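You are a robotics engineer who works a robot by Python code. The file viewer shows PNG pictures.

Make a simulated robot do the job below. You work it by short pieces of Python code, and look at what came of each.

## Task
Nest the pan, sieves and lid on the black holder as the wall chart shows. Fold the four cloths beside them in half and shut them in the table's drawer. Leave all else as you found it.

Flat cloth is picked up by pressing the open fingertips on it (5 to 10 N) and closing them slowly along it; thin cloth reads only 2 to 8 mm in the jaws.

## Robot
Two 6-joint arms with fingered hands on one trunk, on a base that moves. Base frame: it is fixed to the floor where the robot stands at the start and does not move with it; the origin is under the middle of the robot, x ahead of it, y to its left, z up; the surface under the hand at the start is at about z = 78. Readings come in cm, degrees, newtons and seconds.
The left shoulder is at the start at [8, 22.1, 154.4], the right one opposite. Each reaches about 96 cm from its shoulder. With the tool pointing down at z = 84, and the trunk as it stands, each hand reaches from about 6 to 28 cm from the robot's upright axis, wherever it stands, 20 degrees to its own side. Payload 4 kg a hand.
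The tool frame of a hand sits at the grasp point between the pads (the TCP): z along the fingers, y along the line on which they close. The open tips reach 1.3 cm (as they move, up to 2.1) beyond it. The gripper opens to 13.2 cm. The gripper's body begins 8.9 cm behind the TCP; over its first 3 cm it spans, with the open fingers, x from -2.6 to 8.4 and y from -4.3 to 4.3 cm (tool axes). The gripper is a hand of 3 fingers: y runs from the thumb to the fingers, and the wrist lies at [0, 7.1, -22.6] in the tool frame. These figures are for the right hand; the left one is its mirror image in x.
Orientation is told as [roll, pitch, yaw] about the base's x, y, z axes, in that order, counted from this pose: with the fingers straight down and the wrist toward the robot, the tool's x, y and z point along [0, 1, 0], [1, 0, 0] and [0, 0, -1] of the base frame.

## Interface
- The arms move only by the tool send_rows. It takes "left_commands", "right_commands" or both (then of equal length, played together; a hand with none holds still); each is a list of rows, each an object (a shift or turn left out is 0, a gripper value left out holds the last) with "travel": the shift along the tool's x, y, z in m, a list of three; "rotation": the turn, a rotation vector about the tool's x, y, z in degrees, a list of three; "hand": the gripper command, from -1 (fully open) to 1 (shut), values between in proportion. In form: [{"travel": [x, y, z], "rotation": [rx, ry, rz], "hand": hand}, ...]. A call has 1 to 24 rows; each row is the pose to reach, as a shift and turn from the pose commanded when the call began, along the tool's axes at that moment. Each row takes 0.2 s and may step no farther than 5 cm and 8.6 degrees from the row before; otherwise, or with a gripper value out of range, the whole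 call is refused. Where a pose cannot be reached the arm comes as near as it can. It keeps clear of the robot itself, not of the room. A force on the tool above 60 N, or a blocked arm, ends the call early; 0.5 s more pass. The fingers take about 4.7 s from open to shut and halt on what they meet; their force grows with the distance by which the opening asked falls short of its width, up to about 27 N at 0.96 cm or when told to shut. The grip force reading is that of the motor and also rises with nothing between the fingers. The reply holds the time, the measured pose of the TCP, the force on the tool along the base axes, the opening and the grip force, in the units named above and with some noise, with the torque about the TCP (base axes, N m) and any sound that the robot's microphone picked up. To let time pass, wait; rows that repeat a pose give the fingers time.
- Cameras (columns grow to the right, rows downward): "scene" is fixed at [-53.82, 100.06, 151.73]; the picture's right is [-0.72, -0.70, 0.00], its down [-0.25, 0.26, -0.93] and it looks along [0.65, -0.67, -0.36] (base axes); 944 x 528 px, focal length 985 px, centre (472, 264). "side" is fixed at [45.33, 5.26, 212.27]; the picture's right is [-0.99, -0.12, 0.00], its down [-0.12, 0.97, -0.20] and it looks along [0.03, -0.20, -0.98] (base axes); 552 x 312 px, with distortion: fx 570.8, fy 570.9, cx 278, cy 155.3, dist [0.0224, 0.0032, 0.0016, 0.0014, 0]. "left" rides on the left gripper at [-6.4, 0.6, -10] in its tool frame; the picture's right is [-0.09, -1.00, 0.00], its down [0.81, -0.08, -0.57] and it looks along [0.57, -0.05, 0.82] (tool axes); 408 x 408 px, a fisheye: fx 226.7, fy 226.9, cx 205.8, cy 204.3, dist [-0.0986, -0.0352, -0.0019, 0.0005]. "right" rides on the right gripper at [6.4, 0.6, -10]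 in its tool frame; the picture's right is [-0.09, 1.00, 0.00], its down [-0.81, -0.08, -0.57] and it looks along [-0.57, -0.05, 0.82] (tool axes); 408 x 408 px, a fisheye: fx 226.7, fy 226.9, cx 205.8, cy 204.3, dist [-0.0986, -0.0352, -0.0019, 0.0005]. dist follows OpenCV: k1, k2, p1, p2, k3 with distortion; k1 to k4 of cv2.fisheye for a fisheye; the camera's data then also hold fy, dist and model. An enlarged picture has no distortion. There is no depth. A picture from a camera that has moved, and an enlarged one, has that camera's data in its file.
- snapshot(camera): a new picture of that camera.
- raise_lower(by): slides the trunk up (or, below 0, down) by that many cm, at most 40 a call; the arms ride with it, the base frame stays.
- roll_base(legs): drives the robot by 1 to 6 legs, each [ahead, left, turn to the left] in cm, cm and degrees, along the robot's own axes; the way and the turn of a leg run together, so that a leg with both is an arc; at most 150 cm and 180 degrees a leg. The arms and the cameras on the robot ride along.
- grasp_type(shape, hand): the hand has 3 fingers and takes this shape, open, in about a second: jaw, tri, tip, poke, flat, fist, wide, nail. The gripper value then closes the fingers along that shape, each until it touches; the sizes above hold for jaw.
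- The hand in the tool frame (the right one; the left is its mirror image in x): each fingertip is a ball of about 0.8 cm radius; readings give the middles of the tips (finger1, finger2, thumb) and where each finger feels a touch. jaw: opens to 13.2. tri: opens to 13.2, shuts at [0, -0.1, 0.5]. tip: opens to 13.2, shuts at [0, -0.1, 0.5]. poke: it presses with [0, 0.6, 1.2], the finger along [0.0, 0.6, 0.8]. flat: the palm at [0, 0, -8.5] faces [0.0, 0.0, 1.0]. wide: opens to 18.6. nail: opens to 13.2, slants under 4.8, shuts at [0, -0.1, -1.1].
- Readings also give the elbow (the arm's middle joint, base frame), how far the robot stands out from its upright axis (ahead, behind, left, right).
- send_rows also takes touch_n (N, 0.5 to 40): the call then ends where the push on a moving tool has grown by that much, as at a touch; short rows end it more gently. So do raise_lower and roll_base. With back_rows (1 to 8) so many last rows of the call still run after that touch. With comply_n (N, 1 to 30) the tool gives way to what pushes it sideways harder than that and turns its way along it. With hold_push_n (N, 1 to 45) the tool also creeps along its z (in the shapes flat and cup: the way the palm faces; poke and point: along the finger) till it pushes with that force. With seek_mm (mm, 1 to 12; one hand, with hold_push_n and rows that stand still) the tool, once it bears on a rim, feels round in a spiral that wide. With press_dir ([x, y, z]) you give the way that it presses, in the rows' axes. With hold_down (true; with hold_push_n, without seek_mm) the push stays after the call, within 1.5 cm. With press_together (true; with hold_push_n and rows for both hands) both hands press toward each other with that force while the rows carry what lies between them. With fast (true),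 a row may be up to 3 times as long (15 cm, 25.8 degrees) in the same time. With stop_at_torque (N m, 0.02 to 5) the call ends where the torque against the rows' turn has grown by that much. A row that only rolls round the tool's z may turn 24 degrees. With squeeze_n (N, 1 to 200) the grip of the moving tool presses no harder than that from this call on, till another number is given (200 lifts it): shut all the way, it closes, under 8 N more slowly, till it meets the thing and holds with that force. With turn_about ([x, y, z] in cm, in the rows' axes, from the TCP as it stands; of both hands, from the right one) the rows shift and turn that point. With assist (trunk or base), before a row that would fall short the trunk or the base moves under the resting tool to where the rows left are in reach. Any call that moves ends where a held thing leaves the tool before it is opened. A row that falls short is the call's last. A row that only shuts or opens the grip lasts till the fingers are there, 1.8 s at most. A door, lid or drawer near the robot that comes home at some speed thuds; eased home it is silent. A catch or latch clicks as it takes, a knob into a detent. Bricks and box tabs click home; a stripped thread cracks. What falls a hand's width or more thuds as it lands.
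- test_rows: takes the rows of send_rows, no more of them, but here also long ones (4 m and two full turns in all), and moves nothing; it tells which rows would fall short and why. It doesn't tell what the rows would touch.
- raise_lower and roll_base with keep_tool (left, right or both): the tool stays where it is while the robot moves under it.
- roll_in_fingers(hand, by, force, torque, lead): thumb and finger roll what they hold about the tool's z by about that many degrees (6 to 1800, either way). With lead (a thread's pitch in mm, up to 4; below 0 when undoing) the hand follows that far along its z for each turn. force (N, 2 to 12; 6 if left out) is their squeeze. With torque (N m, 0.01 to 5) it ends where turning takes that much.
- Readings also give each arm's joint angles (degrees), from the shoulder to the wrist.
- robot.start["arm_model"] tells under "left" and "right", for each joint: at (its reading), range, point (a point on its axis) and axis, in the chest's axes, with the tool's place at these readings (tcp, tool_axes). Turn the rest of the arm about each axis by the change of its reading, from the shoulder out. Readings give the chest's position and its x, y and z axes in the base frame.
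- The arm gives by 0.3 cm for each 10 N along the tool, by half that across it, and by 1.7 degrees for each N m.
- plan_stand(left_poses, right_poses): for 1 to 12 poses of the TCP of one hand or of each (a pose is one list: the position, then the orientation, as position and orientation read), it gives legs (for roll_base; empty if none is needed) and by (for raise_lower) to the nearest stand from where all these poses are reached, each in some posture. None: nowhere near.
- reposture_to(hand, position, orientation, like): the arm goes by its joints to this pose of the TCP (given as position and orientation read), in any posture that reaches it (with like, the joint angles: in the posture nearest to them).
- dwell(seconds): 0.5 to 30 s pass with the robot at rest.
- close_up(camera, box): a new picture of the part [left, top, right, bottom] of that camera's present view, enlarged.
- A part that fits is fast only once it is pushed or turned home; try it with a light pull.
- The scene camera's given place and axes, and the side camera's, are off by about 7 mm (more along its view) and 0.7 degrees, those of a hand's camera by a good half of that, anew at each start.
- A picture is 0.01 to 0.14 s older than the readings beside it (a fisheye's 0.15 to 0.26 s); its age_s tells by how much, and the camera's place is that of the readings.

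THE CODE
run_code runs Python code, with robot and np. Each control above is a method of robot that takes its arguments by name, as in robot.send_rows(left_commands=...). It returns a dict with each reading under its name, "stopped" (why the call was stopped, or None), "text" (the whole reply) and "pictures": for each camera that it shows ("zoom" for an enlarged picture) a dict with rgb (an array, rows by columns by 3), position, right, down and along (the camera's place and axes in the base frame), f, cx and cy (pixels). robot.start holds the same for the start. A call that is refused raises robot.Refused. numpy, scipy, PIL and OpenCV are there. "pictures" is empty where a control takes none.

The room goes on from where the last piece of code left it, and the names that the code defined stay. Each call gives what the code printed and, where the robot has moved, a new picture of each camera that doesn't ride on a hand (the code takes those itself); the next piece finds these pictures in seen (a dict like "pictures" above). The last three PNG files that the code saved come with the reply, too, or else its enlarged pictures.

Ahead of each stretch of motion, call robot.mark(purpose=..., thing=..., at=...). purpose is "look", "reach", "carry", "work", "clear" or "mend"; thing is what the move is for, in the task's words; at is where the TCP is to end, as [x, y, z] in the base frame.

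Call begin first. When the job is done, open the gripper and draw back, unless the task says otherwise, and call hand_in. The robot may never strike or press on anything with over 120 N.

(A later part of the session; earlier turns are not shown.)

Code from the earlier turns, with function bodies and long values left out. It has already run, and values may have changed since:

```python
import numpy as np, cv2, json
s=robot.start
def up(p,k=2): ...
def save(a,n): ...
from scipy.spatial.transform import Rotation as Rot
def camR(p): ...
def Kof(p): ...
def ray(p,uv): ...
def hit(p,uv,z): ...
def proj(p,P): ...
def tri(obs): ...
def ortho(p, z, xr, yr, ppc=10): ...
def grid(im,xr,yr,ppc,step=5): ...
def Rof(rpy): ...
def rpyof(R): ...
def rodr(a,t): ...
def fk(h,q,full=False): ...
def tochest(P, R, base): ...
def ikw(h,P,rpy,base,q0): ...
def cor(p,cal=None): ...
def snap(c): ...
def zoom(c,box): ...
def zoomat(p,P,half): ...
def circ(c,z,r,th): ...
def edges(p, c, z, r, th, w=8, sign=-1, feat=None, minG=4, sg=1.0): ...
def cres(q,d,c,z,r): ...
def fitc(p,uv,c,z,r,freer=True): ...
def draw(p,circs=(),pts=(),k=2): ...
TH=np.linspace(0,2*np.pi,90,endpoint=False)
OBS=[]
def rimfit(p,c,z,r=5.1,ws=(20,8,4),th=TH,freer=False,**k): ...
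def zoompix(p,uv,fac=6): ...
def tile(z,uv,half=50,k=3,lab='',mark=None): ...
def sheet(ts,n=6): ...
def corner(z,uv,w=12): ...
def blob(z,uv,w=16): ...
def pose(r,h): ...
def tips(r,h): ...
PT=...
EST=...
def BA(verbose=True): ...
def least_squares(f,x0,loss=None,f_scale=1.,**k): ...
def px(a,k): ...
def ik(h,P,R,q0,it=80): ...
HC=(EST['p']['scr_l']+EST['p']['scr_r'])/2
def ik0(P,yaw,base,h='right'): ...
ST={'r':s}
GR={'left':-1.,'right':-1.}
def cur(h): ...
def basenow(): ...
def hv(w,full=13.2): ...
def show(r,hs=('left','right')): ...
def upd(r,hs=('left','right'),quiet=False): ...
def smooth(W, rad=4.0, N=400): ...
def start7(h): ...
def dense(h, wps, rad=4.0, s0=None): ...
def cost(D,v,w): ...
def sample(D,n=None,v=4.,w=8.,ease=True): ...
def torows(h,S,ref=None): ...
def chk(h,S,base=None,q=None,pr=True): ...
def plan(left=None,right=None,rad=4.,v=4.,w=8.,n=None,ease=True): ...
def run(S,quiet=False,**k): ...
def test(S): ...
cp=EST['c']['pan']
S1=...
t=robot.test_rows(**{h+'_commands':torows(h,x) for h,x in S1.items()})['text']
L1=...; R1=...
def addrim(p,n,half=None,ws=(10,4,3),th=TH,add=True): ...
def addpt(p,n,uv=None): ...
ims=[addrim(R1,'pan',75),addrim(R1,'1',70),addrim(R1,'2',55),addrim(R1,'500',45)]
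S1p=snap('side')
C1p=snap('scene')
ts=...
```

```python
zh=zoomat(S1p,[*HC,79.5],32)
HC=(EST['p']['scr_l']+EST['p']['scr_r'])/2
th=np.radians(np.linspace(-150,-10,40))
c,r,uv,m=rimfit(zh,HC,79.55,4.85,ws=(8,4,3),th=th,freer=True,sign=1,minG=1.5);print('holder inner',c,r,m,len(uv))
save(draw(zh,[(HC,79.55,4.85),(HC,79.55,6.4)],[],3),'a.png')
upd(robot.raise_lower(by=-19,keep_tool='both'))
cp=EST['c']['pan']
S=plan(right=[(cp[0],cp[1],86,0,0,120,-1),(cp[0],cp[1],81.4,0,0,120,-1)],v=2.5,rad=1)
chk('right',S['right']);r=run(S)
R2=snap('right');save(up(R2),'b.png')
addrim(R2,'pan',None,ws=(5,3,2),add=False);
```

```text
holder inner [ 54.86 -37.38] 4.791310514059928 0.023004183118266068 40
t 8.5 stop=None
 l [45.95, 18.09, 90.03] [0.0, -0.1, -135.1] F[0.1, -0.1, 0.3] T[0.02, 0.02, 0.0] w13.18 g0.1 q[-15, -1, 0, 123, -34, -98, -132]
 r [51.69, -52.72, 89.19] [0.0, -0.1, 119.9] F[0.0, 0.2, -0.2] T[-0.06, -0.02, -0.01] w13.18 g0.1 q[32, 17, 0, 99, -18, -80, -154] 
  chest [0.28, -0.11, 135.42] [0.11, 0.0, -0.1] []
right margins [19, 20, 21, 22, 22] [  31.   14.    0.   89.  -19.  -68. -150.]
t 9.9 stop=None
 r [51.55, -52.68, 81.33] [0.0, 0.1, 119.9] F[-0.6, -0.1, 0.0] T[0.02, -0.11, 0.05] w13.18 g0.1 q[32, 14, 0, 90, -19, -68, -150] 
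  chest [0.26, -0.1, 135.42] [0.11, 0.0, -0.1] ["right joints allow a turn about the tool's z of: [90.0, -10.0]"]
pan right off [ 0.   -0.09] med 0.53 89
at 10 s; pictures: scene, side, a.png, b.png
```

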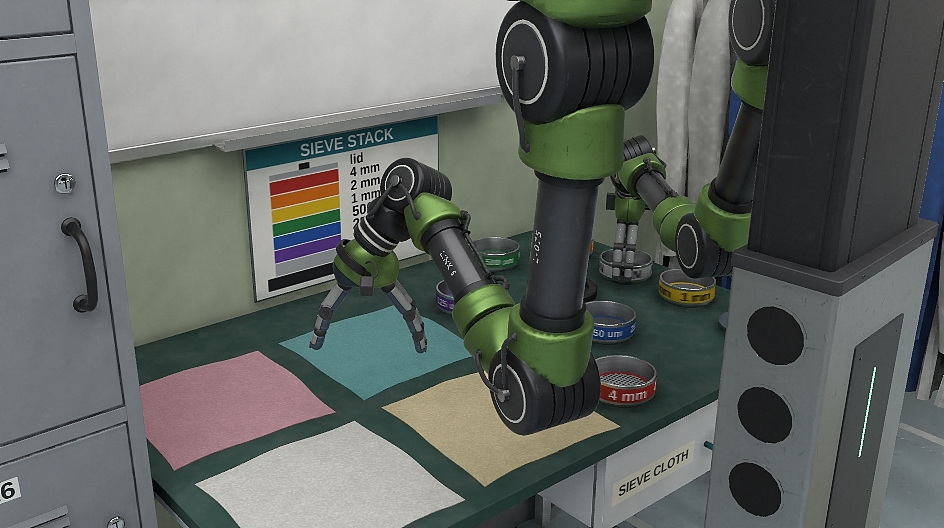

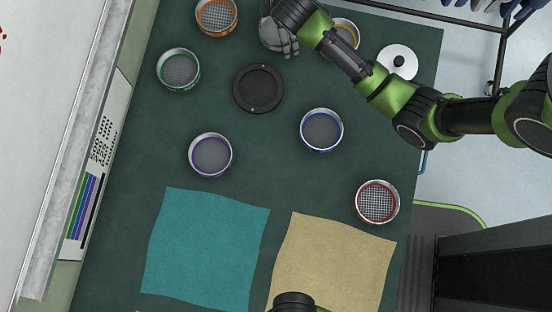

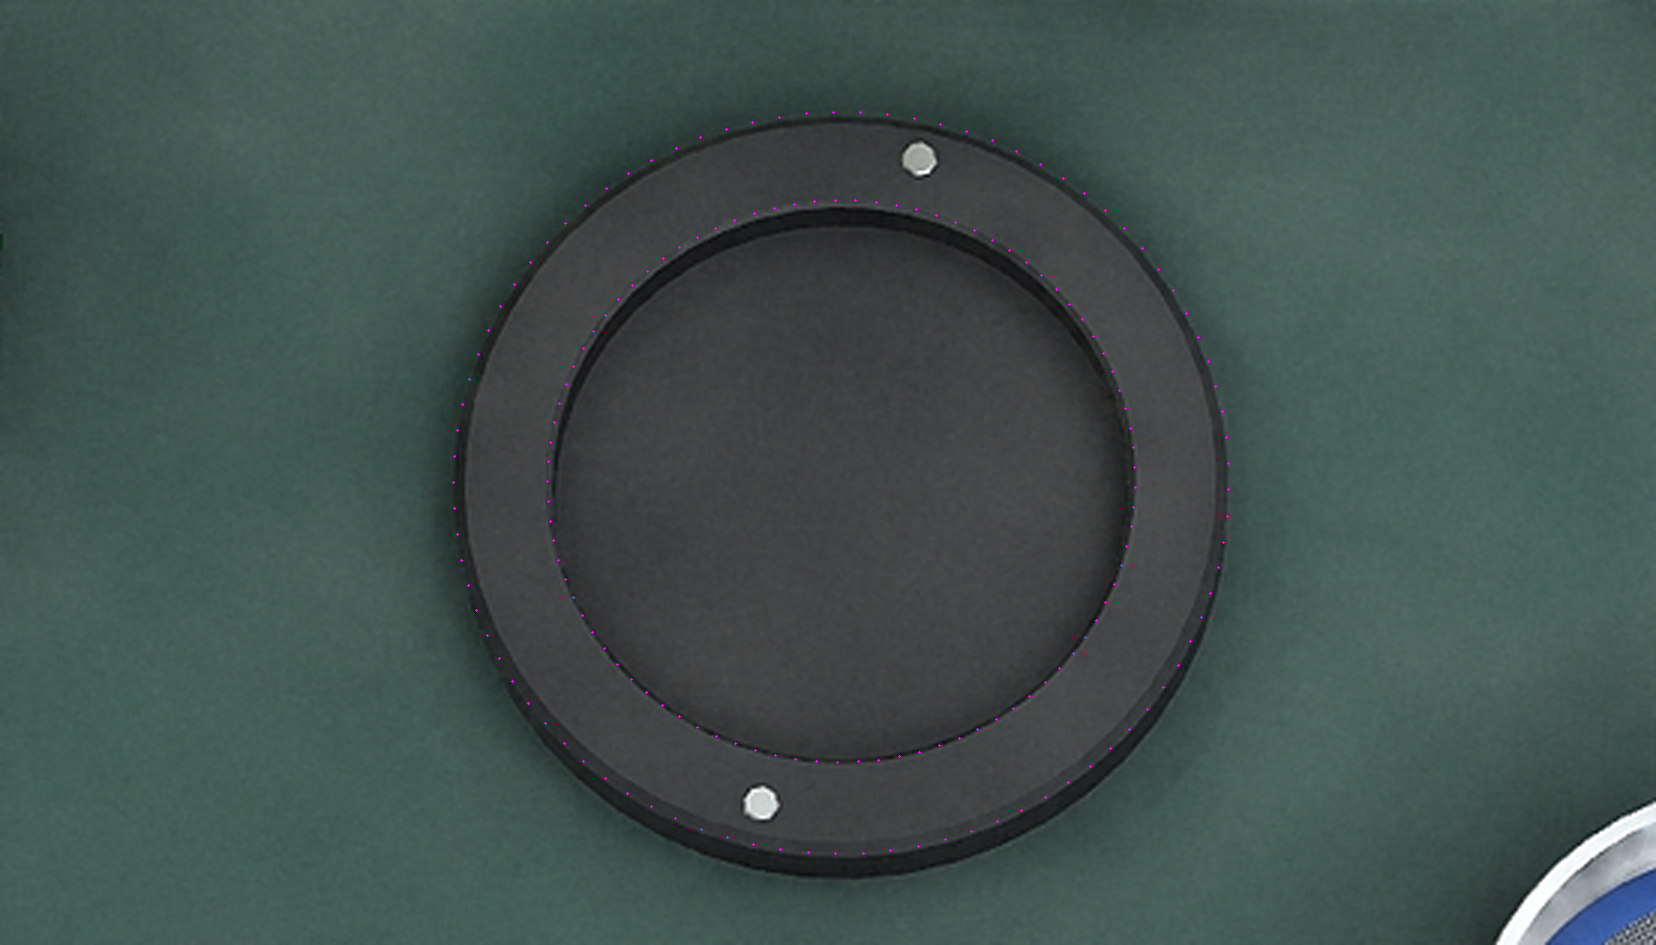

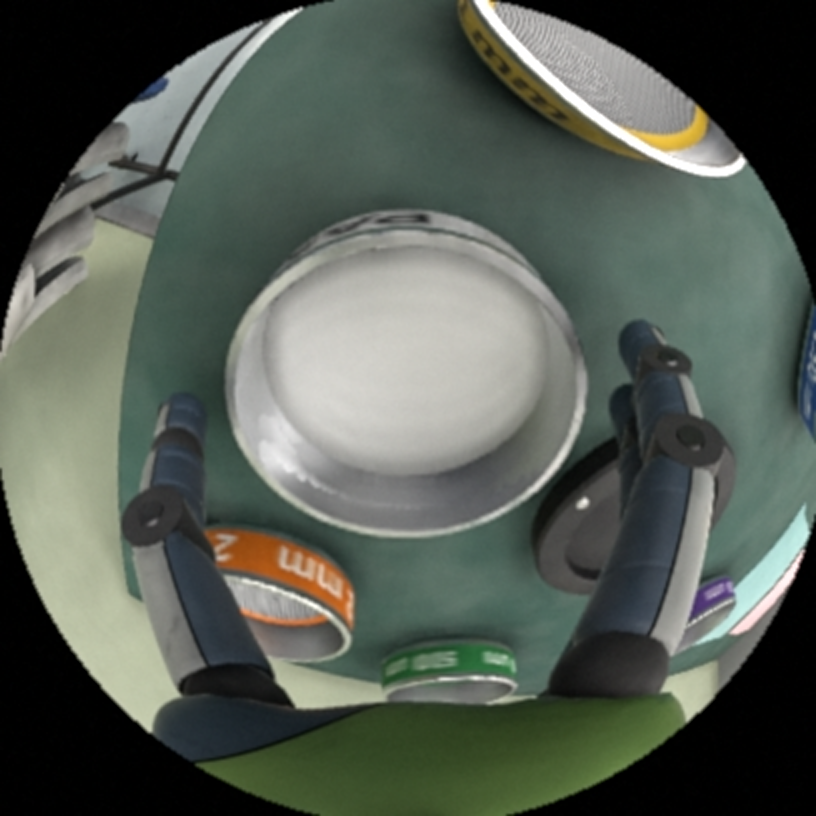

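```python
def grip(h,val,n=1,**k):
    hs=(h,) if isinstance(h,str) else h
    r=robot.send_rows(**{x+'_commands':[{'hand':float(val)}]*n for x in hs},**k)
    for x in hs: GR[x]=float(val)
    upd(r,hs)
    for x in hs: print('  tips',r[x+'_fingertips'])
    return r
r=grip('right',1,1,squeeze_n=15)
print(r['text'])
R3=snap('right');save(up(R3),'b.png')
addrim(R3,'pan',None,ws=(5,3,2),add=False);
```

```text
t 12.3 stop=None
 r [51.56, -52.71, 81.28] [-0.1, 0.1, 119.9] F[-0.6, -0.2, 0.1] T[0.03, -0.12, 0.04] w9.54 g14.9 q[32, 14, 0, 90, -19, -68, -150] 
  chest [0.28, -0.12, 135.42] [0.11, 0.0, -0.1] ['left_mean force: [0.03, 0.08, 0.38]', 'right_mean force: [-0.61, -0.12, -0.04]', 'right_touch: [[1.12, 5.07, 0.56], [-0.96, 5.14, 0.55], [-0.04, -4.97, 0.38]]', "right joints allow a turn about the tool's z of: [90.0, -10.0]"]
  tips [[1.24, 5.61, 0.51], [-1.19, 5.64, 0.54], [0.02, -5.56, 0.39]]
time_s: 12.3
left_position: [45.96, 18.08, 89.98]
left_orientation: [0.0, -0.1, -135.1]
left_contact_force: [0.1, -0.2, 0.4]
left_mean force: [0.03, 0.08, 0.38]
left_ft_torque: [0.03, 0.02, 0.0]
left_width: 13.18
left_grasp_force: 0.1
left_shape: jaw
left_fingertips: [[-1.18, 7.34, 0.5], [1.17, 7.39, 0.49], [0.06, -7.54, 0.45]]
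left_joint angles: [-15.2, -1.4, 0.0, 123.2, -34.1, -97.5, -131.9]
left_elbow: [10.8, 21.3, 97.9]
right_position: [51.56, -52.71, 81.28]
right_orientation: [-0.1, 0.1, 119.9]
right_contact_force: [-0.6, -0.2, 0.1]
right_mean force: [-0.61, -0.12, -0.04]
right_ft_torque: [0.03, -0.12, 0.04]
right_width: 9.54
right_grasp_force: 14.9
right_shape: jaw
right_fingertips: [[1.24, 5.61, 0.51], [-1.19, 5.64, 0.54], [0.02, -5.56, 0.39]]
right_touch: [[1.12, 5.07, 0.56], [-0.96, 5.14, 0.55], [-0.04, -4.97, 0.38]]
right_joint angles: [31.5, 13.6, 0.0, 89.6, -19.4, -67.8, -149.7]
right_elbow: [18.7, -28.6, 99.9]
right joints allow a turn about the tool's z of: [90.0, -10.0]
trunk travel left (down, up): [-60.7, 23.3]
robot x, y, heading: [0.11, 0.0, -0.1]
stands out: [56.0, 29.0, 31.0, 60.0]
chest position: [0.28, -0.12, 135.42]
chest axes: [[1.0, 0.0, -0.0021], [0.0, 1.0, 0.0009], [0.0021, -0.0009, 1.0]]
pan right off [-0.01 -0.11] med 0.23 86
at 12 s; pictures: scene, side, b.png
```

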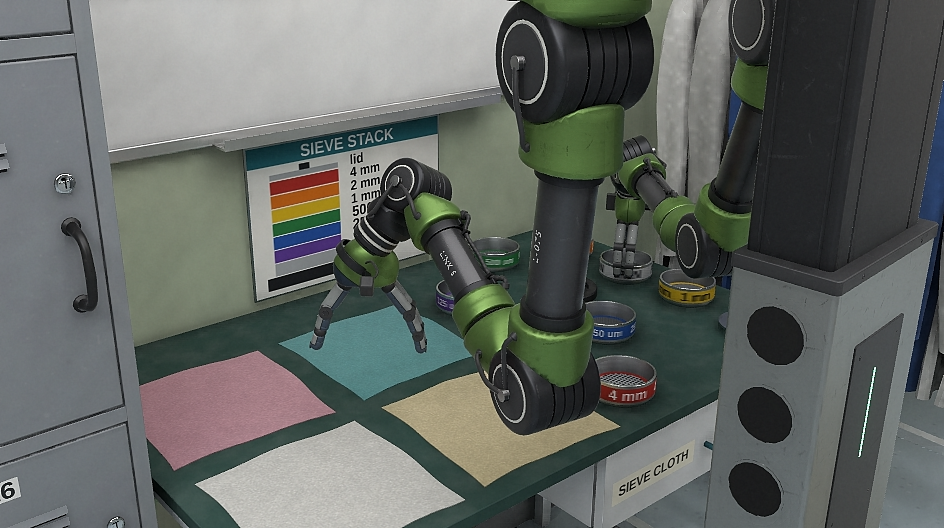

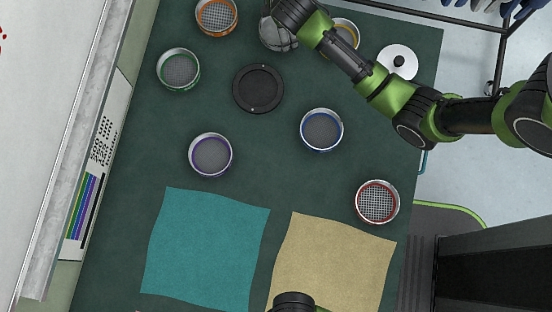

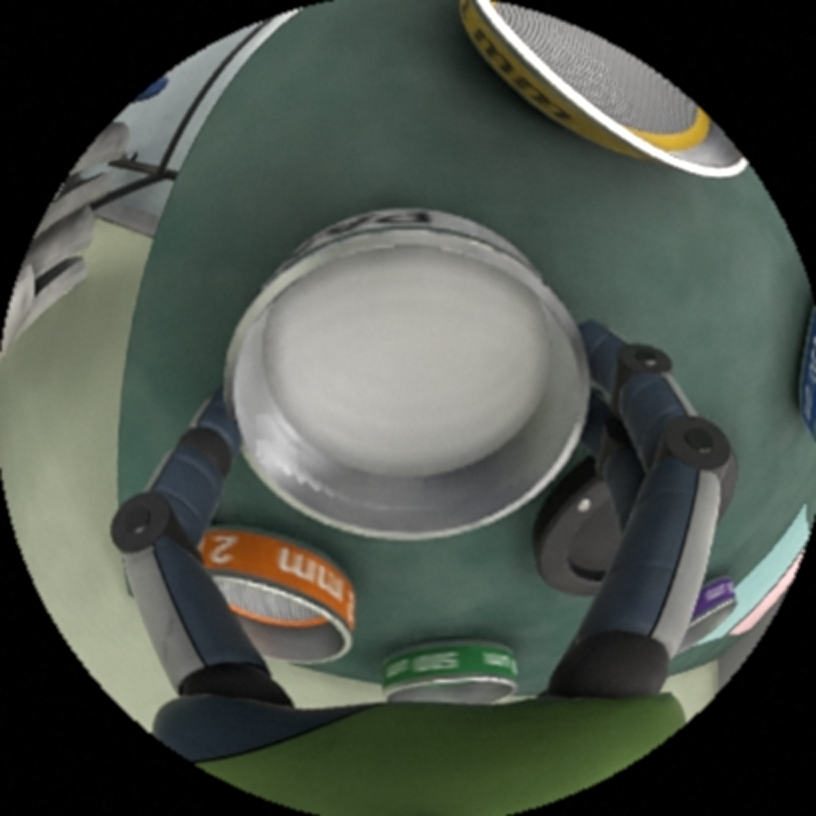

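```python
robot.mark(purpose='carry',thing='pan',at=[float(HC[0]),float(HC[1]),82.1])
P,_=cur('right')
S=plan(right=[(P[0],P[1],85.5,0,0,120,1),(HC[0],HC[1],85.5,0,0,120,1),(HC[0],HC[1],83.6,0,0,120,1)],v=3.2,rad=2.5)
chk('right',S['right']);r=run(S)
R4=snap('right');z=zoom('right',[84,80,324,320])
P,R=cur('right')
c,rr,uv,m=rimfit(z,P[:2],P[2]+.75,5.13,ws=(8,4,3));print('held',c,c-P[:2],m,len(uv))
save(draw(z,[(c,P[2]+.75,5.13),(HC,79.4,6.4),(HC,79.55,4.8)],uv,3),'a.png')
print(r['right_fingertips'],r.get('right_touch'))
```

```text
right margins [21, 21, 24, 27, 31, 34, 33, 35] [  12.   10.    0.   97.  -29.  -80. -134.]
t 14.4 stop=None
 r [54.81, -37.37, 83.6] [0.0, 0.2, 119.9] F[-0.2, 0.2, -0.8] T[-0.02, -0.03, -0.01] w9.54 g15.2 q[12, 10, 0, 98, -29, -80, -134] 
  chest [0.29, -0.08, 135.42] [0.11, 0.0, -0.1] ['right_touch: [[1.1, 5.14, 0.51], [-0.96, 5.11, 0.46], [-0.06, -4.95, 0.44]]', "right joints allow a turn about the tool's z of: [60.0, -30.0]"]
held [ 54.81 -37.38] [-0.   -0.01] 0.44916445522654846 86
[[1.24, 5.61, 0.51], [-1.19, 5.64, 0.54], [0.02, -5.56, 0.39]] [[1.1, 5.14, 0.51], [-0.96, 5.11, 0.46], [-0.06, -4.95, 0.44]]
at 14 s; pictures: scene, side, a.png
```

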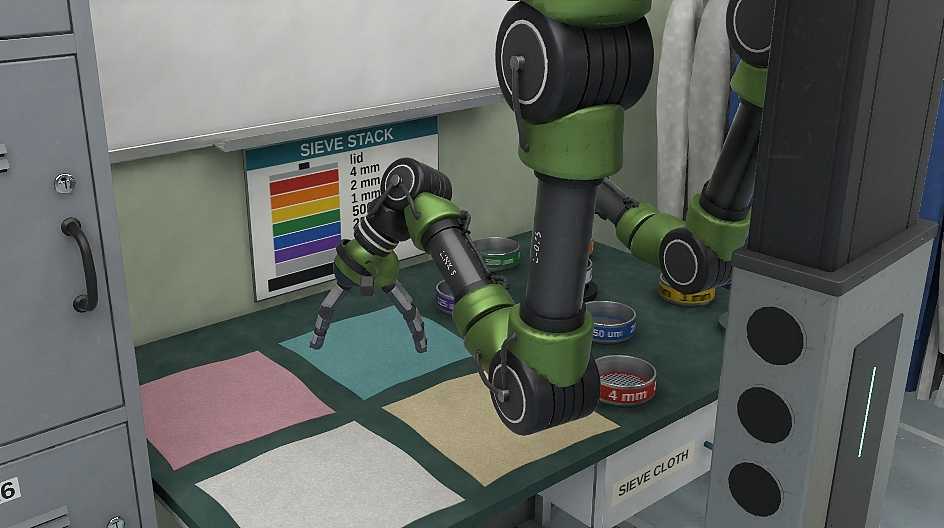

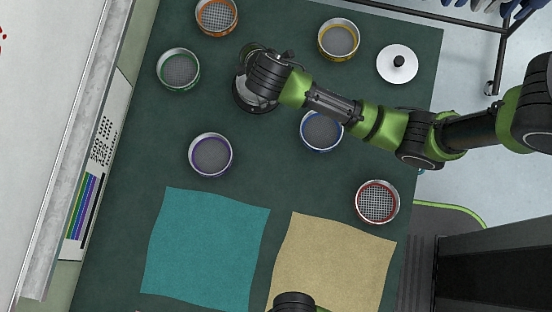

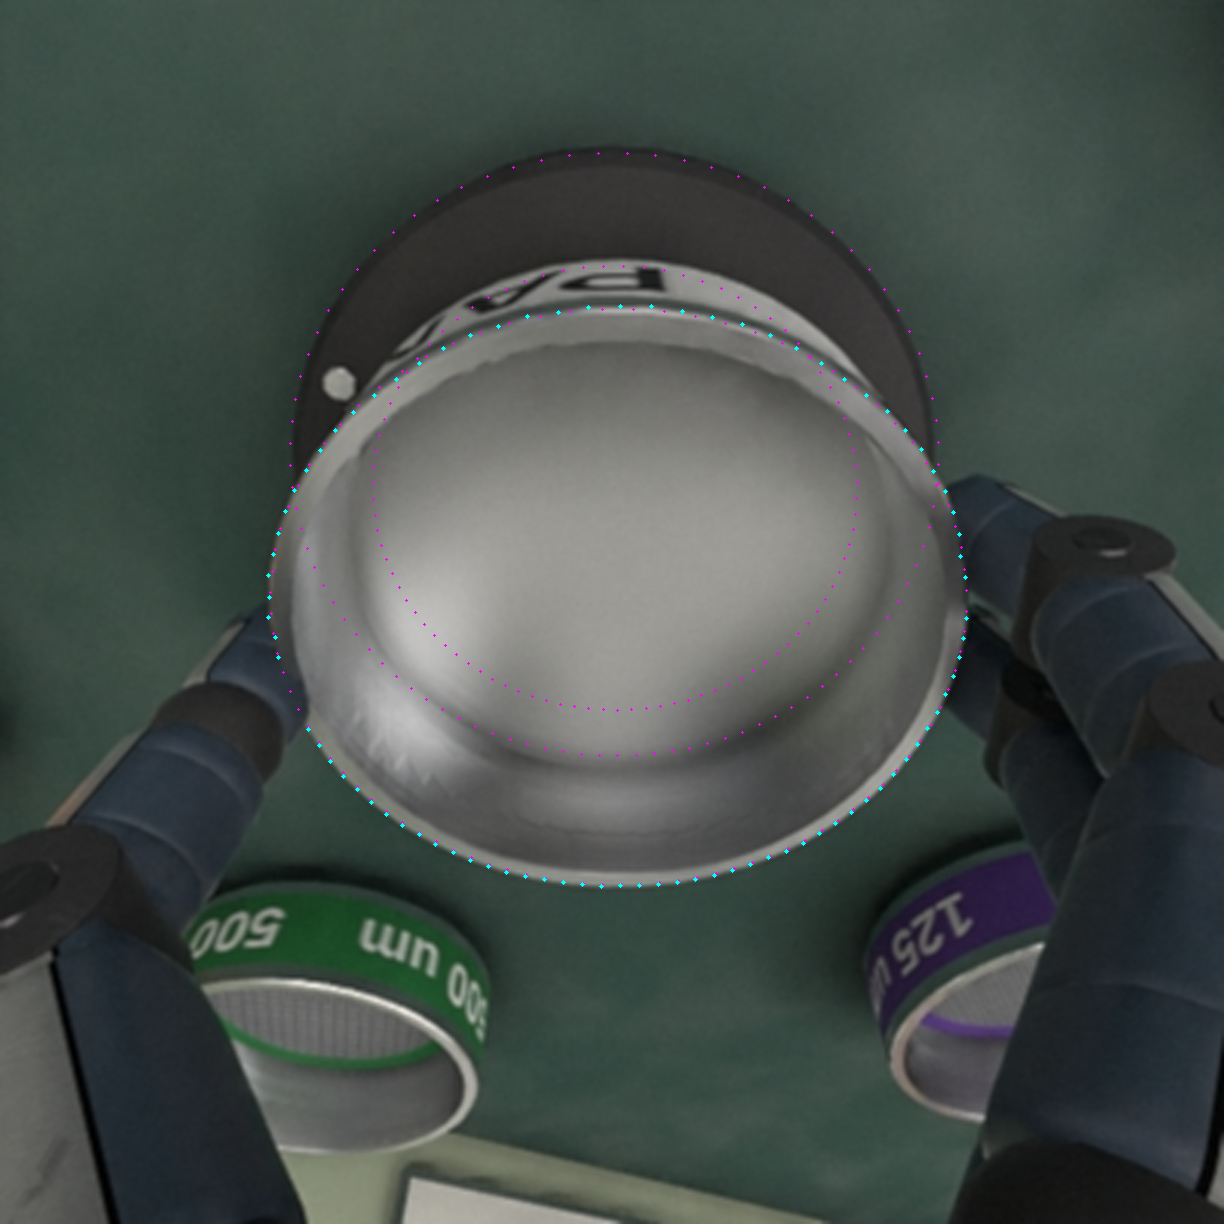

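```python
def down(h,xy,z,touch=4,step=.35,**k):
    w=start7(h);n=max(2,int(np.ceil((w[2]-z)/step)));S=np.tile(w,(n,1))
    S[:,2]=np.linspace(w[2],z,n+1)[1:];f=np.minimum(1,np.arange(1,n+1)/2.)[:,None]
    S[:,:2]=w[:2]+(np.array(xy)-w[:2])*f;S[:,3:5]=w[3:5]*(1-f)
    return run({h:S},touch_n=touch,**k)
r=down('right',(54.85,-37.42),81.5)
print(r['text'][:300])
```

```text
t 16.4 stop=stopped in row 6 (right hand): the force on the tool changed by as much as was asked; the commanded pose now lies on the row's line, as far along as the tool got
 r [54.89, -37.4, 81.97] [0.0, 0.0, 119.9] F[-0.8, -0.5, 0.6] T[0.02, -0.09, 0.01] w9.54 g14.4 q[12, 10, 0, 96, -29, -78, -133] 
  chest [0.27, -0.07, 135.42] [0.11, 0.0, -0.1] ['right_touch: [[1.13, 5.13, 0.56], [-0.99, 5.14, 0.48], [0.02, -4.98, 0.44]]', "right joints allow a turn about the tool's z of: [60.0, -30.0]", "stopped in row 6 (right hand): the force on the tool changed by as much as was asked; the commanded pose now lies on the row's line, as far along as the tool got"]
time_s: 16.4
left_position: [45.93, 18.07, 90.01]
left_orientation: [0.0, -0.1, -135.1]
left_contact_force: [0.3, -0.3, 0.2]
left_ft_torque: [0.05, 0.06, 0.01]
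left_width: 13.18
left_grasp_force: 0.0
left_shape: jaw
left_fingertips: [[-1.18, 7.34, 0.5], [1.17, 7.39, 0.49], [0.06, -7.54, 0.45]]
left_
at 16 s; pictures: scene, side
```

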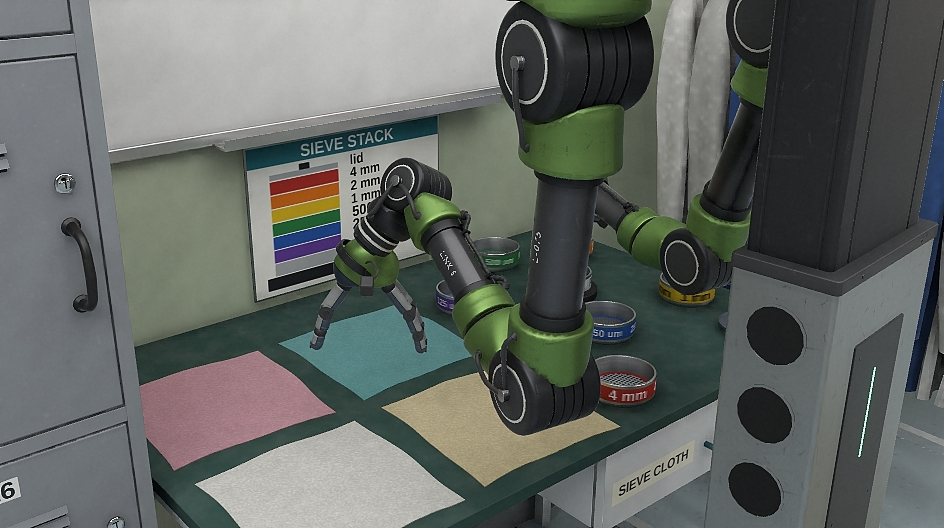

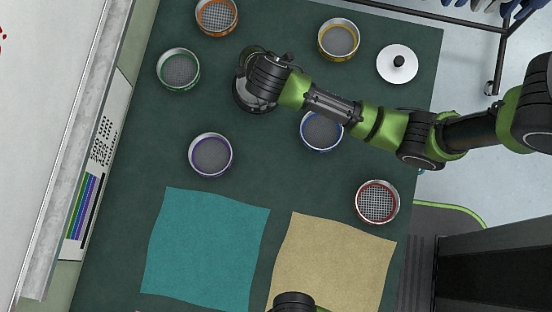

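```python
ZG=81.35
def reach(n,yaw,top,via=None,c=None,zg=None,hand=-1):
    c=EST['c'][n] if c is None else c;w=start7('right');zc=max(top+4.3,87);zg=zg or ZG
    wps=[(w[0],w[1],zc,0,0,w[5],-1)]+(via or [(c[0],c[1],87,0,0,yaw,hand)])+[(c[0],c[1],zg,0,0,yaw,hand)]
    S=plan(right=wps,v=3.8,rad=2.2);chk('right',S['right']);return S
def rimnow(c,z,lab='',half=None,ws=(8,4,3),k=2):
    p=snap('right');zz=zoomat(p,[*c,z],half or 115)
    c2,rr,uv,m=rimfit(zz,c,z,5.13,ws=ws)
    q=cor(zz);d=ray(q,uv);o=least_squares(lambda x:cres(q,d,x[:2],x[2],5.13)*zz['f'],[*c2,z],loss='cauchy')
    print(lab,'rim',c2,'off',c2-np.array(c),'med %.2f n %d'%(m,len(uv)),'free z',o.x)
    return c2,draw(zz,[(c2,z,5.13)],[],k)
robot.mark(purpose='clear',thing='pan',at=[54.9,-37.4,87])
grip('right',-1)
c=EST['c']['125']
robot.mark(purpose='reach',thing='125 um sieve',at=[float(c[0]),float(c[1]),ZG])
r=run(reach('125',124,82.8))
c2,im=rimnow(c,82.05,'125');
S2=snap('side');zz=zoomat(S2,[*HC,82.7],28);cs,_,uv,m=rimfit(zz,HC,82.75,5.13,ws=(10,4,3));print('pan on holder',cs,m,len(uv))
save(im,'a.png');save(draw(zz,[(cs,82.75,5.13)],[],2),'b.png')
```

```text
t 17.8 stop=None
 r [54.86, -37.45, 81.92] [0.1, -0.1, 120.3] F[-0.8, 0.1, 0.8] T[0.01, -0.12, 0.01] w13.18 g0.0 q[12, 10, 0, 96, -29, -78, -133] 
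  chest [0.27, -0.05, 135.42] [0.11, 0.0, -0.1] ['left_mean force: [0.17, -0.14, 0.25]', 'right_mean force: [-0.6, 0.05, 0.67]', "right joints allow a turn about the tool's z of: [60.0, -30.0]"]
  tips [[1.18, 7.38, 0.54], [-1.25, 7.38, 0.53], [0.0, -7.53, 0.41]]
right margins [35, 30, 29, 28, 27, 26, 27, 31, 33] [ -10.   23.    0.   76.  -36.  -82. -115.]
t 20.9 stop=None
 r [63.64, -19.29, 81.43] [-0.2, -0.1, 123.6] F[-0.7, -0.2, 0.3] T[0.04, -0.11, 0.02] w13.18 g0.0 q[-10, 22, 0, 77, -36, -82, -115] 
  chest [0.31, -0.0, 135.42] [0.11, 0.0, -0.1] ["right joints allow a turn about the tool's z of: [60.0, -50.0]"]
125 rim [ 63.52 -19.29] off [ 0.02 -0.1 ] med 0.23 n 89 free z [ 63.51 -19.29  82.06]
pan on holder [ 54.88 -37.39] 0.24189627470372088 90
at 21 s; pictures: scene, side, a.png, b.png
```

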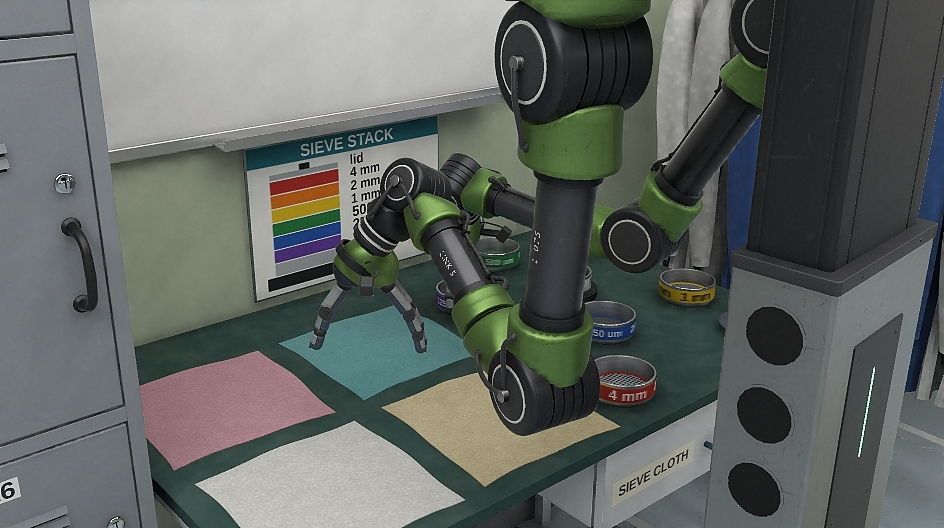

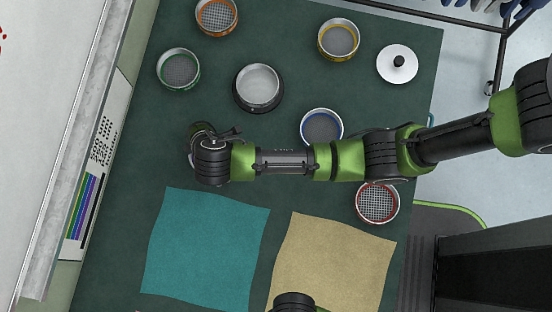

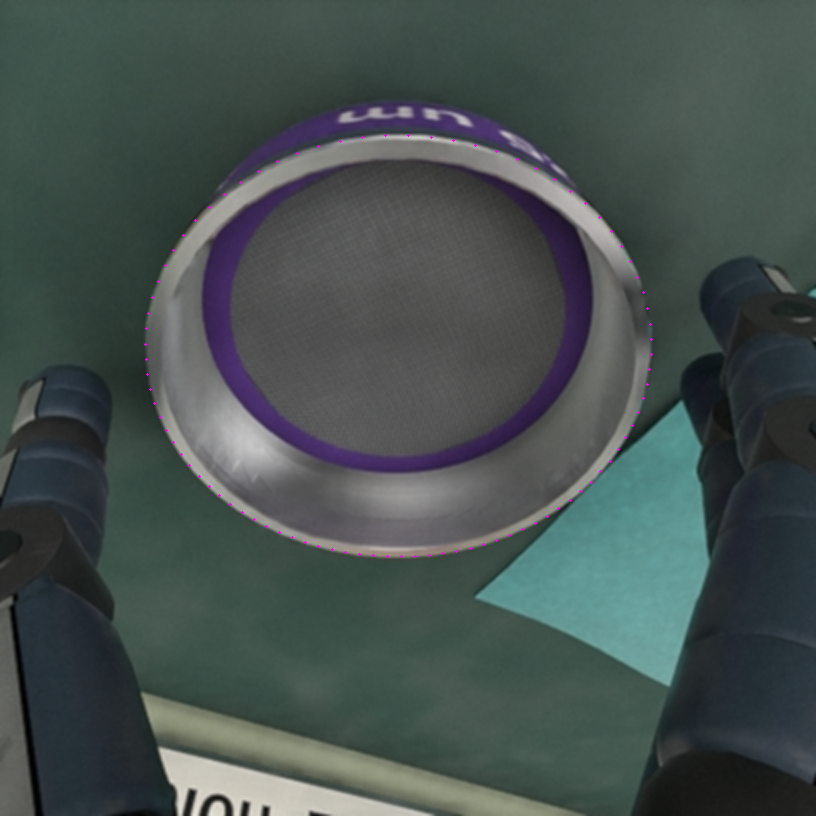

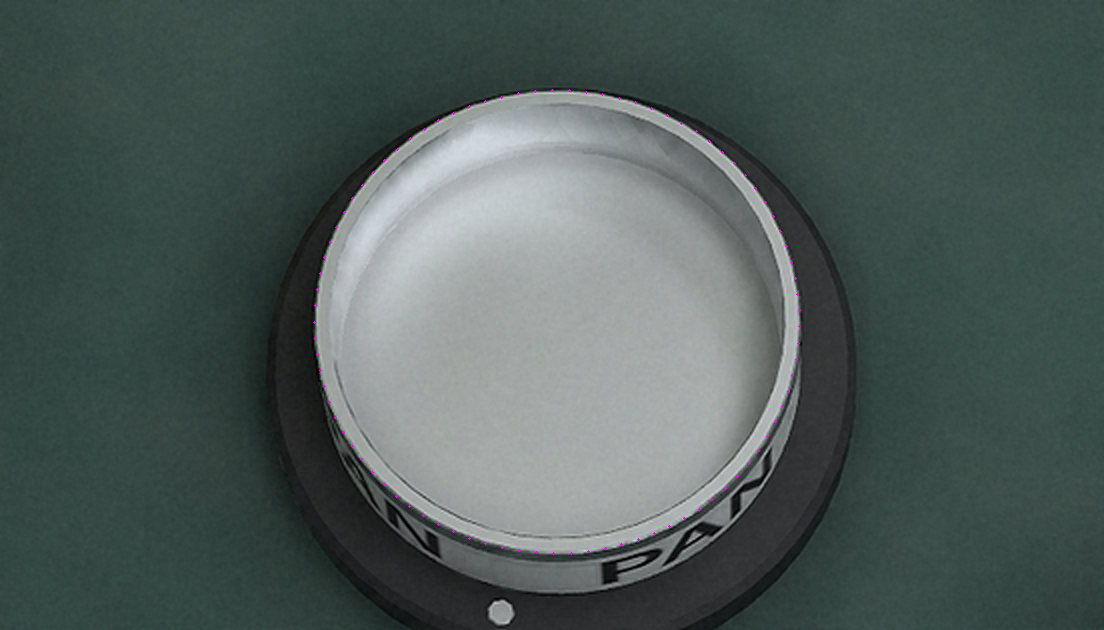

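```python
STK={'top':82.72,'c':np.array([54.88,-37.39])}
def carry(n,name,yaw=122,via=None):
    top=STK['top'];c=STK['c'];w=start7('right');dz=w[2]-78.0
    robot.mark(purpose='carry',thing=name,at=[float(c[0]),float(c[1]),float(top+dz-.85)])
    zc=top+dz+2.6
    wps=(via(w,zc) if via else [(w[0],w[1],zc,0,0,w[5],1)])+[(c[0],c[1],zc,0,0,yaw,1),(c[0],c[1],top+dz+.8,0,0,yaw,1)]
    S=plan(right=wps,v=3.4,rad=[3.]*(len(wps)-2)+[1.5]);chk('right',S['right']);r=run(S)
    P,R=cur('right');c2,im=rimnow(P[:2],P[2]-dz+4.05,'held');save(im,'a.png')
    STK['dz']=dz;STK['off']=c2-P[:2];print('touch',r.get('right_touch'))
    return r
def seat():
    top=STK['top'];dz=STK['dz']
    r=down('right',STK['c']-STK['off'],top+dz-1.35)
    d=top+dz-r['right_position'][2];print('sunk below rim by %.2f'%d);return d
grip('right',1,squeeze_n=15)
r=carry('125','125 um sieve')
if not r['stopped'] and np.linalg.norm(STK['off'])<.4: d=seat()
```

```text
t 23.2 stop=None
 r [63.65, -19.31, 81.41] [-0.1, -0.1, 123.6] F[-0.5, -0.5, 0.4] T[0.08, -0.09, 0.01] w9.47 g15.0 q[-10, 22, 0, 77, -36, -82, -115] 
  chest [0.32, -0.0, 135.42] [0.11, 0.0, -0.1] ['left_mean force: [0.26, -0.15, 0.25]', 'right_mean force: [-0.55, -0.33, 0.19]', 'right_touch: [[1.06, 4.99, 0.58], [-1.04, 4.95, 0.55], [0.13, -5.05, 0.33]]', "right joints allow a turn about the tool's z of: [60.0, -50.0]"]
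  tips [[1.18, 5.63, 0.48], [-1.2, 5.45, 0.45], [-0.07, -5.52, 0.44]]
right margins [31, 27, 24, 24, 25, 26, 27, 28, 30, 31] [  12.   11.    0.  102.  -28.  -84. -139.]
t 26.4 stop=None
 r [54.87, -37.37, 86.92] [-0.1, 0.2, 122.3] F[-1.1, 0.1, -0.3] T[-0.01, -0.17, 0.02] w9.41 g15.3 q[12, 11, 0, 103, -28, -84, -139] 
  chest [0.29, -0.06, 135.42] [0.11, 0.0, -0.1] ['right_touch: [[1.12, 5.01, 0.55], [-1.02, 5.07, 0.55], [0.07, -4.96, 0.37]]', "right joints allow a turn about the tool's z of: [50.0, -30.0]"]
held rim [ 54.78 -37.45] off [-0.09 -0.08] med 0.43 n 86 free z [ 54.77 -37.46  87.58]
touch [[1.12, 5.01, 0.55], [-1.02, 5.07, 0.55], [0.07, -4.96, 0.37]]
t 28.5 stop=stopped in row 7 (right hand): the force on the tool changed by as much as was asked; the commanded pose now lies on the row's line, as far along as the tool got
 r [55.05, -37.3, 85.28] [0.0, -0.4, 122.3] F[-0.6, -0.4, 1.3] T[0.02, -0.09, 0.02] w9.38 g15.2 q[12, 11, 0, 100, -27, -82, -138] 
  chest [0.28, -0.07, 135.42] [0.11, 0.0, -0.1] ['right_touch: [[1.13, 5.04, 0.52], [-1.0, 4.92, 0.51], [0.13, -4.99, 0.39]]', "right joints allow a turn about the tool's z of: [60.0, -30.0]", "stopped in row 7 (right hand): the force on the tool changed by as much as was asked; the commanded pose now lies on the row's line, as far along as the tool got"]
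sunk below rim by 0.85
at 29 s; pictures: scene, side, a.png
```

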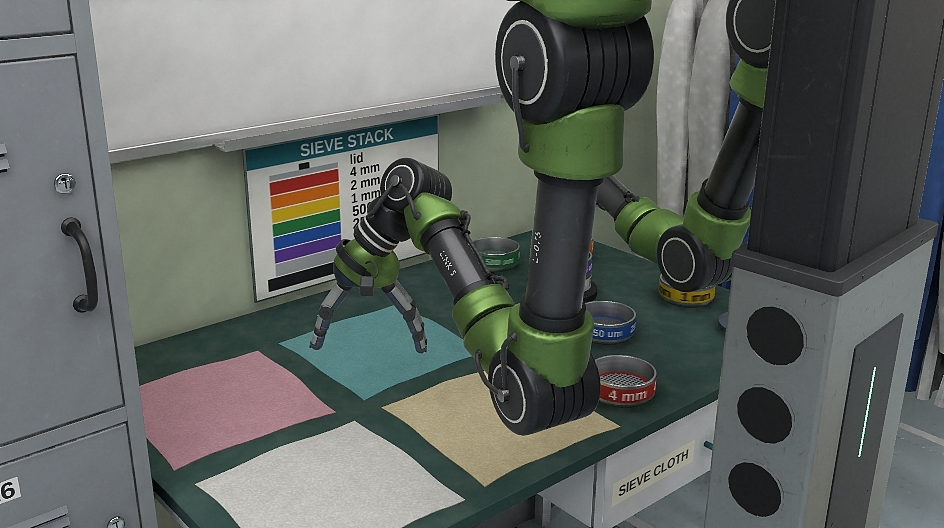

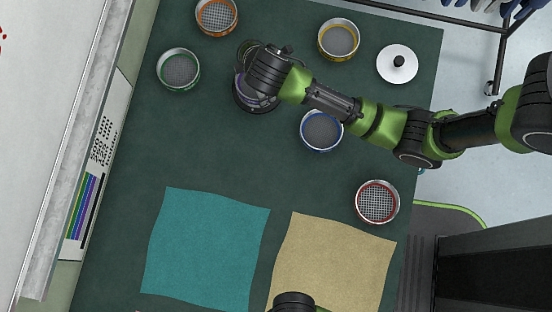

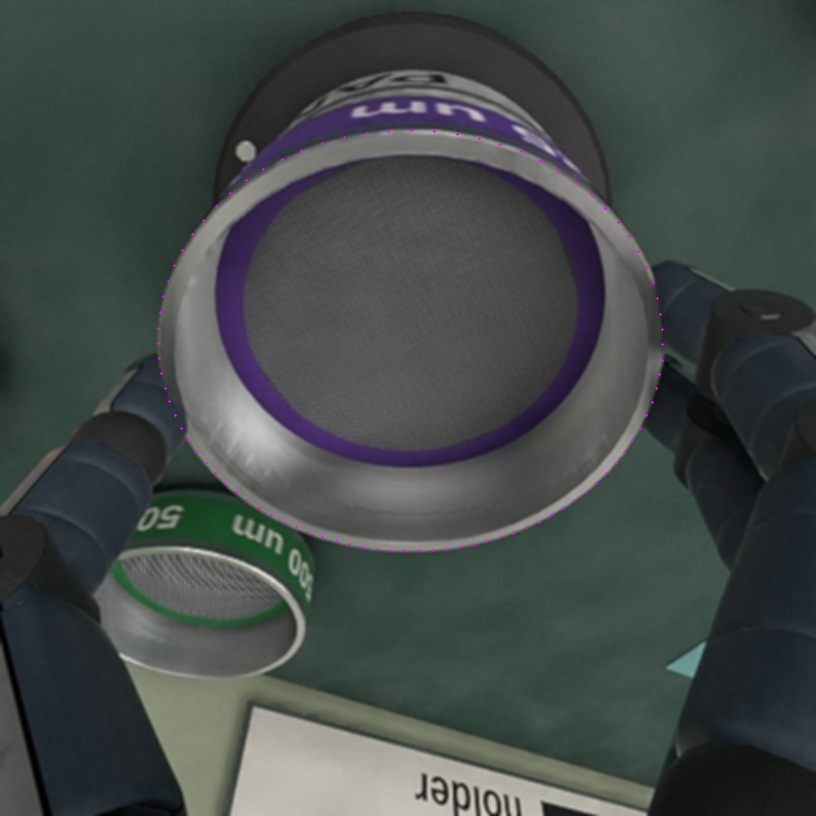

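```python
def release(name):
    P,_=cur('right');robot.mark(purpose='clear',thing=name,at=[float(P[0]),float(P[1]),float(P[2]+5)])
    grip('right',-1);STK['top']+=3.2
    c2,im=rimnow(STK['c'],STK['top'],'stack top');STK['c']=c2;return im
def goto_sieve(n,name,yaw,dclear=15):
    c=EST['c'][n];robot.mark(purpose='reach',thing=name,at=[float(c[0]),float(c[1]),ZG])
    sc=STK['c'];d=np.linalg.norm(c-sc);zc=STK['top']+4.3;y0=cur('right') and start7('right')[5]
    f=min(1,dclear/d);m=sc+(c-sc)*f
    via=[(m[0],m[1],zc,0,0,y0+(yaw-y0)*f,-1),(c[0],c[1],86,0,0,yaw,-1)]
    r=run(reach(n,yaw,STK['top'],via))
    c2,im=rimnow(c,82.05,n);print('rel',c2-cur('right')[0][:2]);return r,c2,im
im0=release('125 um sieve')
r,c2,im=goto_sieve('250','250 um sieve',122)
save(np.hstack([im0,im]),'b.png')
if not r['stopped'] and np.linalg.norm(c2-cur('right')[0][:2])<.4:
    grip('right',1,squeeze_n=15)
    r=carry('250','250 um sieve')
    if not r['stopped'] and np.linalg.norm(STK['off'])<.4: d=seat()
```

```text
t 29.9 stop=None
 r [54.98, -37.3, 85.28] [0.0, -0.3, 122.2] F[-0.8, 0.3, 0.8] T[-0.02, -0.12, 0.02] w13.18 g0.1 q[12, 11, 0, 100, -27, -82, -138] 
  chest [0.27, -0.06, 135.42] [0.11, 0.0, -0.1] ['left_mean force: [-0.01, -0.07, 0.22]', 'right_mean force: [-0.5, 0.0, 0.79]', "right joints allow a turn about the tool's z of: [60.0, -30.0]"]
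  tips [[1.18, 7.35, 0.48], [-1.18, 7.42, 0.48], [0.04, -7.58, 0.39]]
stack top rim [ 54.92 -37.34] off [0.04 0.05] med 0.45 n 89 free z [ 54.91 -37.35  85.95]
right margins [31, 26, 24, 22, 21, 18, 19, 23, 25] [   1.  -17.    0.  122.  -33.  -82. -125.]
t 32.3 stop=None
 r [38.39, -28.59, 81.29] [0.0, 0.1, 122.2] F[-0.9, -0.3, -0.1] T[0.04, -0.15, 0.02] w13.18 g0.0 q[1, -17, 0, 123, -33, -82, -126] 
  chest [0.17, -0.03, 135.42] [0.11, 0.0, -0.1] ["right joints allow a turn about the tool's z of: [50.0, -40.0]"]
250 rim [ 38.29 -28.56] off [-0.12  0.03] med 0.45 n 55 free z [ 38.34 -28.57  81.96]
rel [-0.1   0.03]
t 34.8 stop=None
 r [38.4, -28.59, 81.25] [0.0, 0.1, 122.2] F[-1.0, -0.3, 0.0] T[0.04, -0.17, 0.02] w9.54 g14.5 q[1, -17, 0, 123, -33, -82, -126] 
  chest [0.19, -0.03, 135.42] [0.11, 0.0, -0.1] ['left_mean force: [-0.01, 0.08, 0.3]', 'right_mean force: [-0.93, -0.11, 0.06]', 'right_touch: [[0.97, 5.01, 0.53], [-1.05, 4.99, 0.48], [-0.11, -5.02, 0.33]]', "right joints allow a turn about the tool's z of: [50.0, -40.0]"]
  tips [[1.27, 5.53, 0.48], [-1.16, 5.57, 0.49], [-0.02, -5.61, 0.39]]
right margins [22, 18, 14, 14, 18, 20, 21, 23, 25, 27] [  12.   13.    0.  105.  -27.  -88. -141.]
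t 37.4 stop=None
 r [54.9, -37.41, 90.01] [0.1, 0.1, 121.8] F[-0.7, 0.0, -0.9] T[-0.02, -0.11, 0.0] w9.50 g15.2 q[12, 13, 0, 106, -28, -88, -141] 
  chest [0.27, -0.06, 135.42] [0.11, 0.0, -0.1] ['right_touch: [[0.98, 4.99, 0.56], [-1.07, 5.0, 0.52], [-0.03, -4.99, 0.42]]', "right joints allow a turn about the tool's z of: [50.0, -30.0]"]
held rim [ 54.95 -37.4 ] off [0.05 0.01] med 0.41 n 84 free z [ 54.94 -37.41  90.83]
touch [[0.98, 4.99, 0.56], [-1.07, 5.0, 0.52], [-0.03, -4.99, 0.42]]
t 39.6 stop=stopped in row 7 (right hand): the force on the tool changed by as much as was asked; the commanded pose now lies on the row's line, as far along as the tool got
 r [54.89, -37.31, 88.3] [0.1, 0.1, 121.8] F[-1.0, -0.4, 0.2] T[-0.01, -0.15, 0.02] w9.41 g15.0 q[12, 12, 0, 104, -28, -86, -139] 
  chest [0.28, -0.06, 135.42] [0.11, 0.0, -0.1] ['right_touch: [[1.03, 4.99, 0.52], [-1.07, 4.99, 0.51], [-0.12, -5.06, 0.44]]', "right joints allow a turn about the tool's z of: [50.0, -30.0]", "stopped in row 7 (right hand): the force on the tool changed by as much as was asked; the commanded pose now lies on the row's line, as far along as the tool got"]
sunk below rim by 0.87
at 40 s; pictures: scene, side, b.png, a.png
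```

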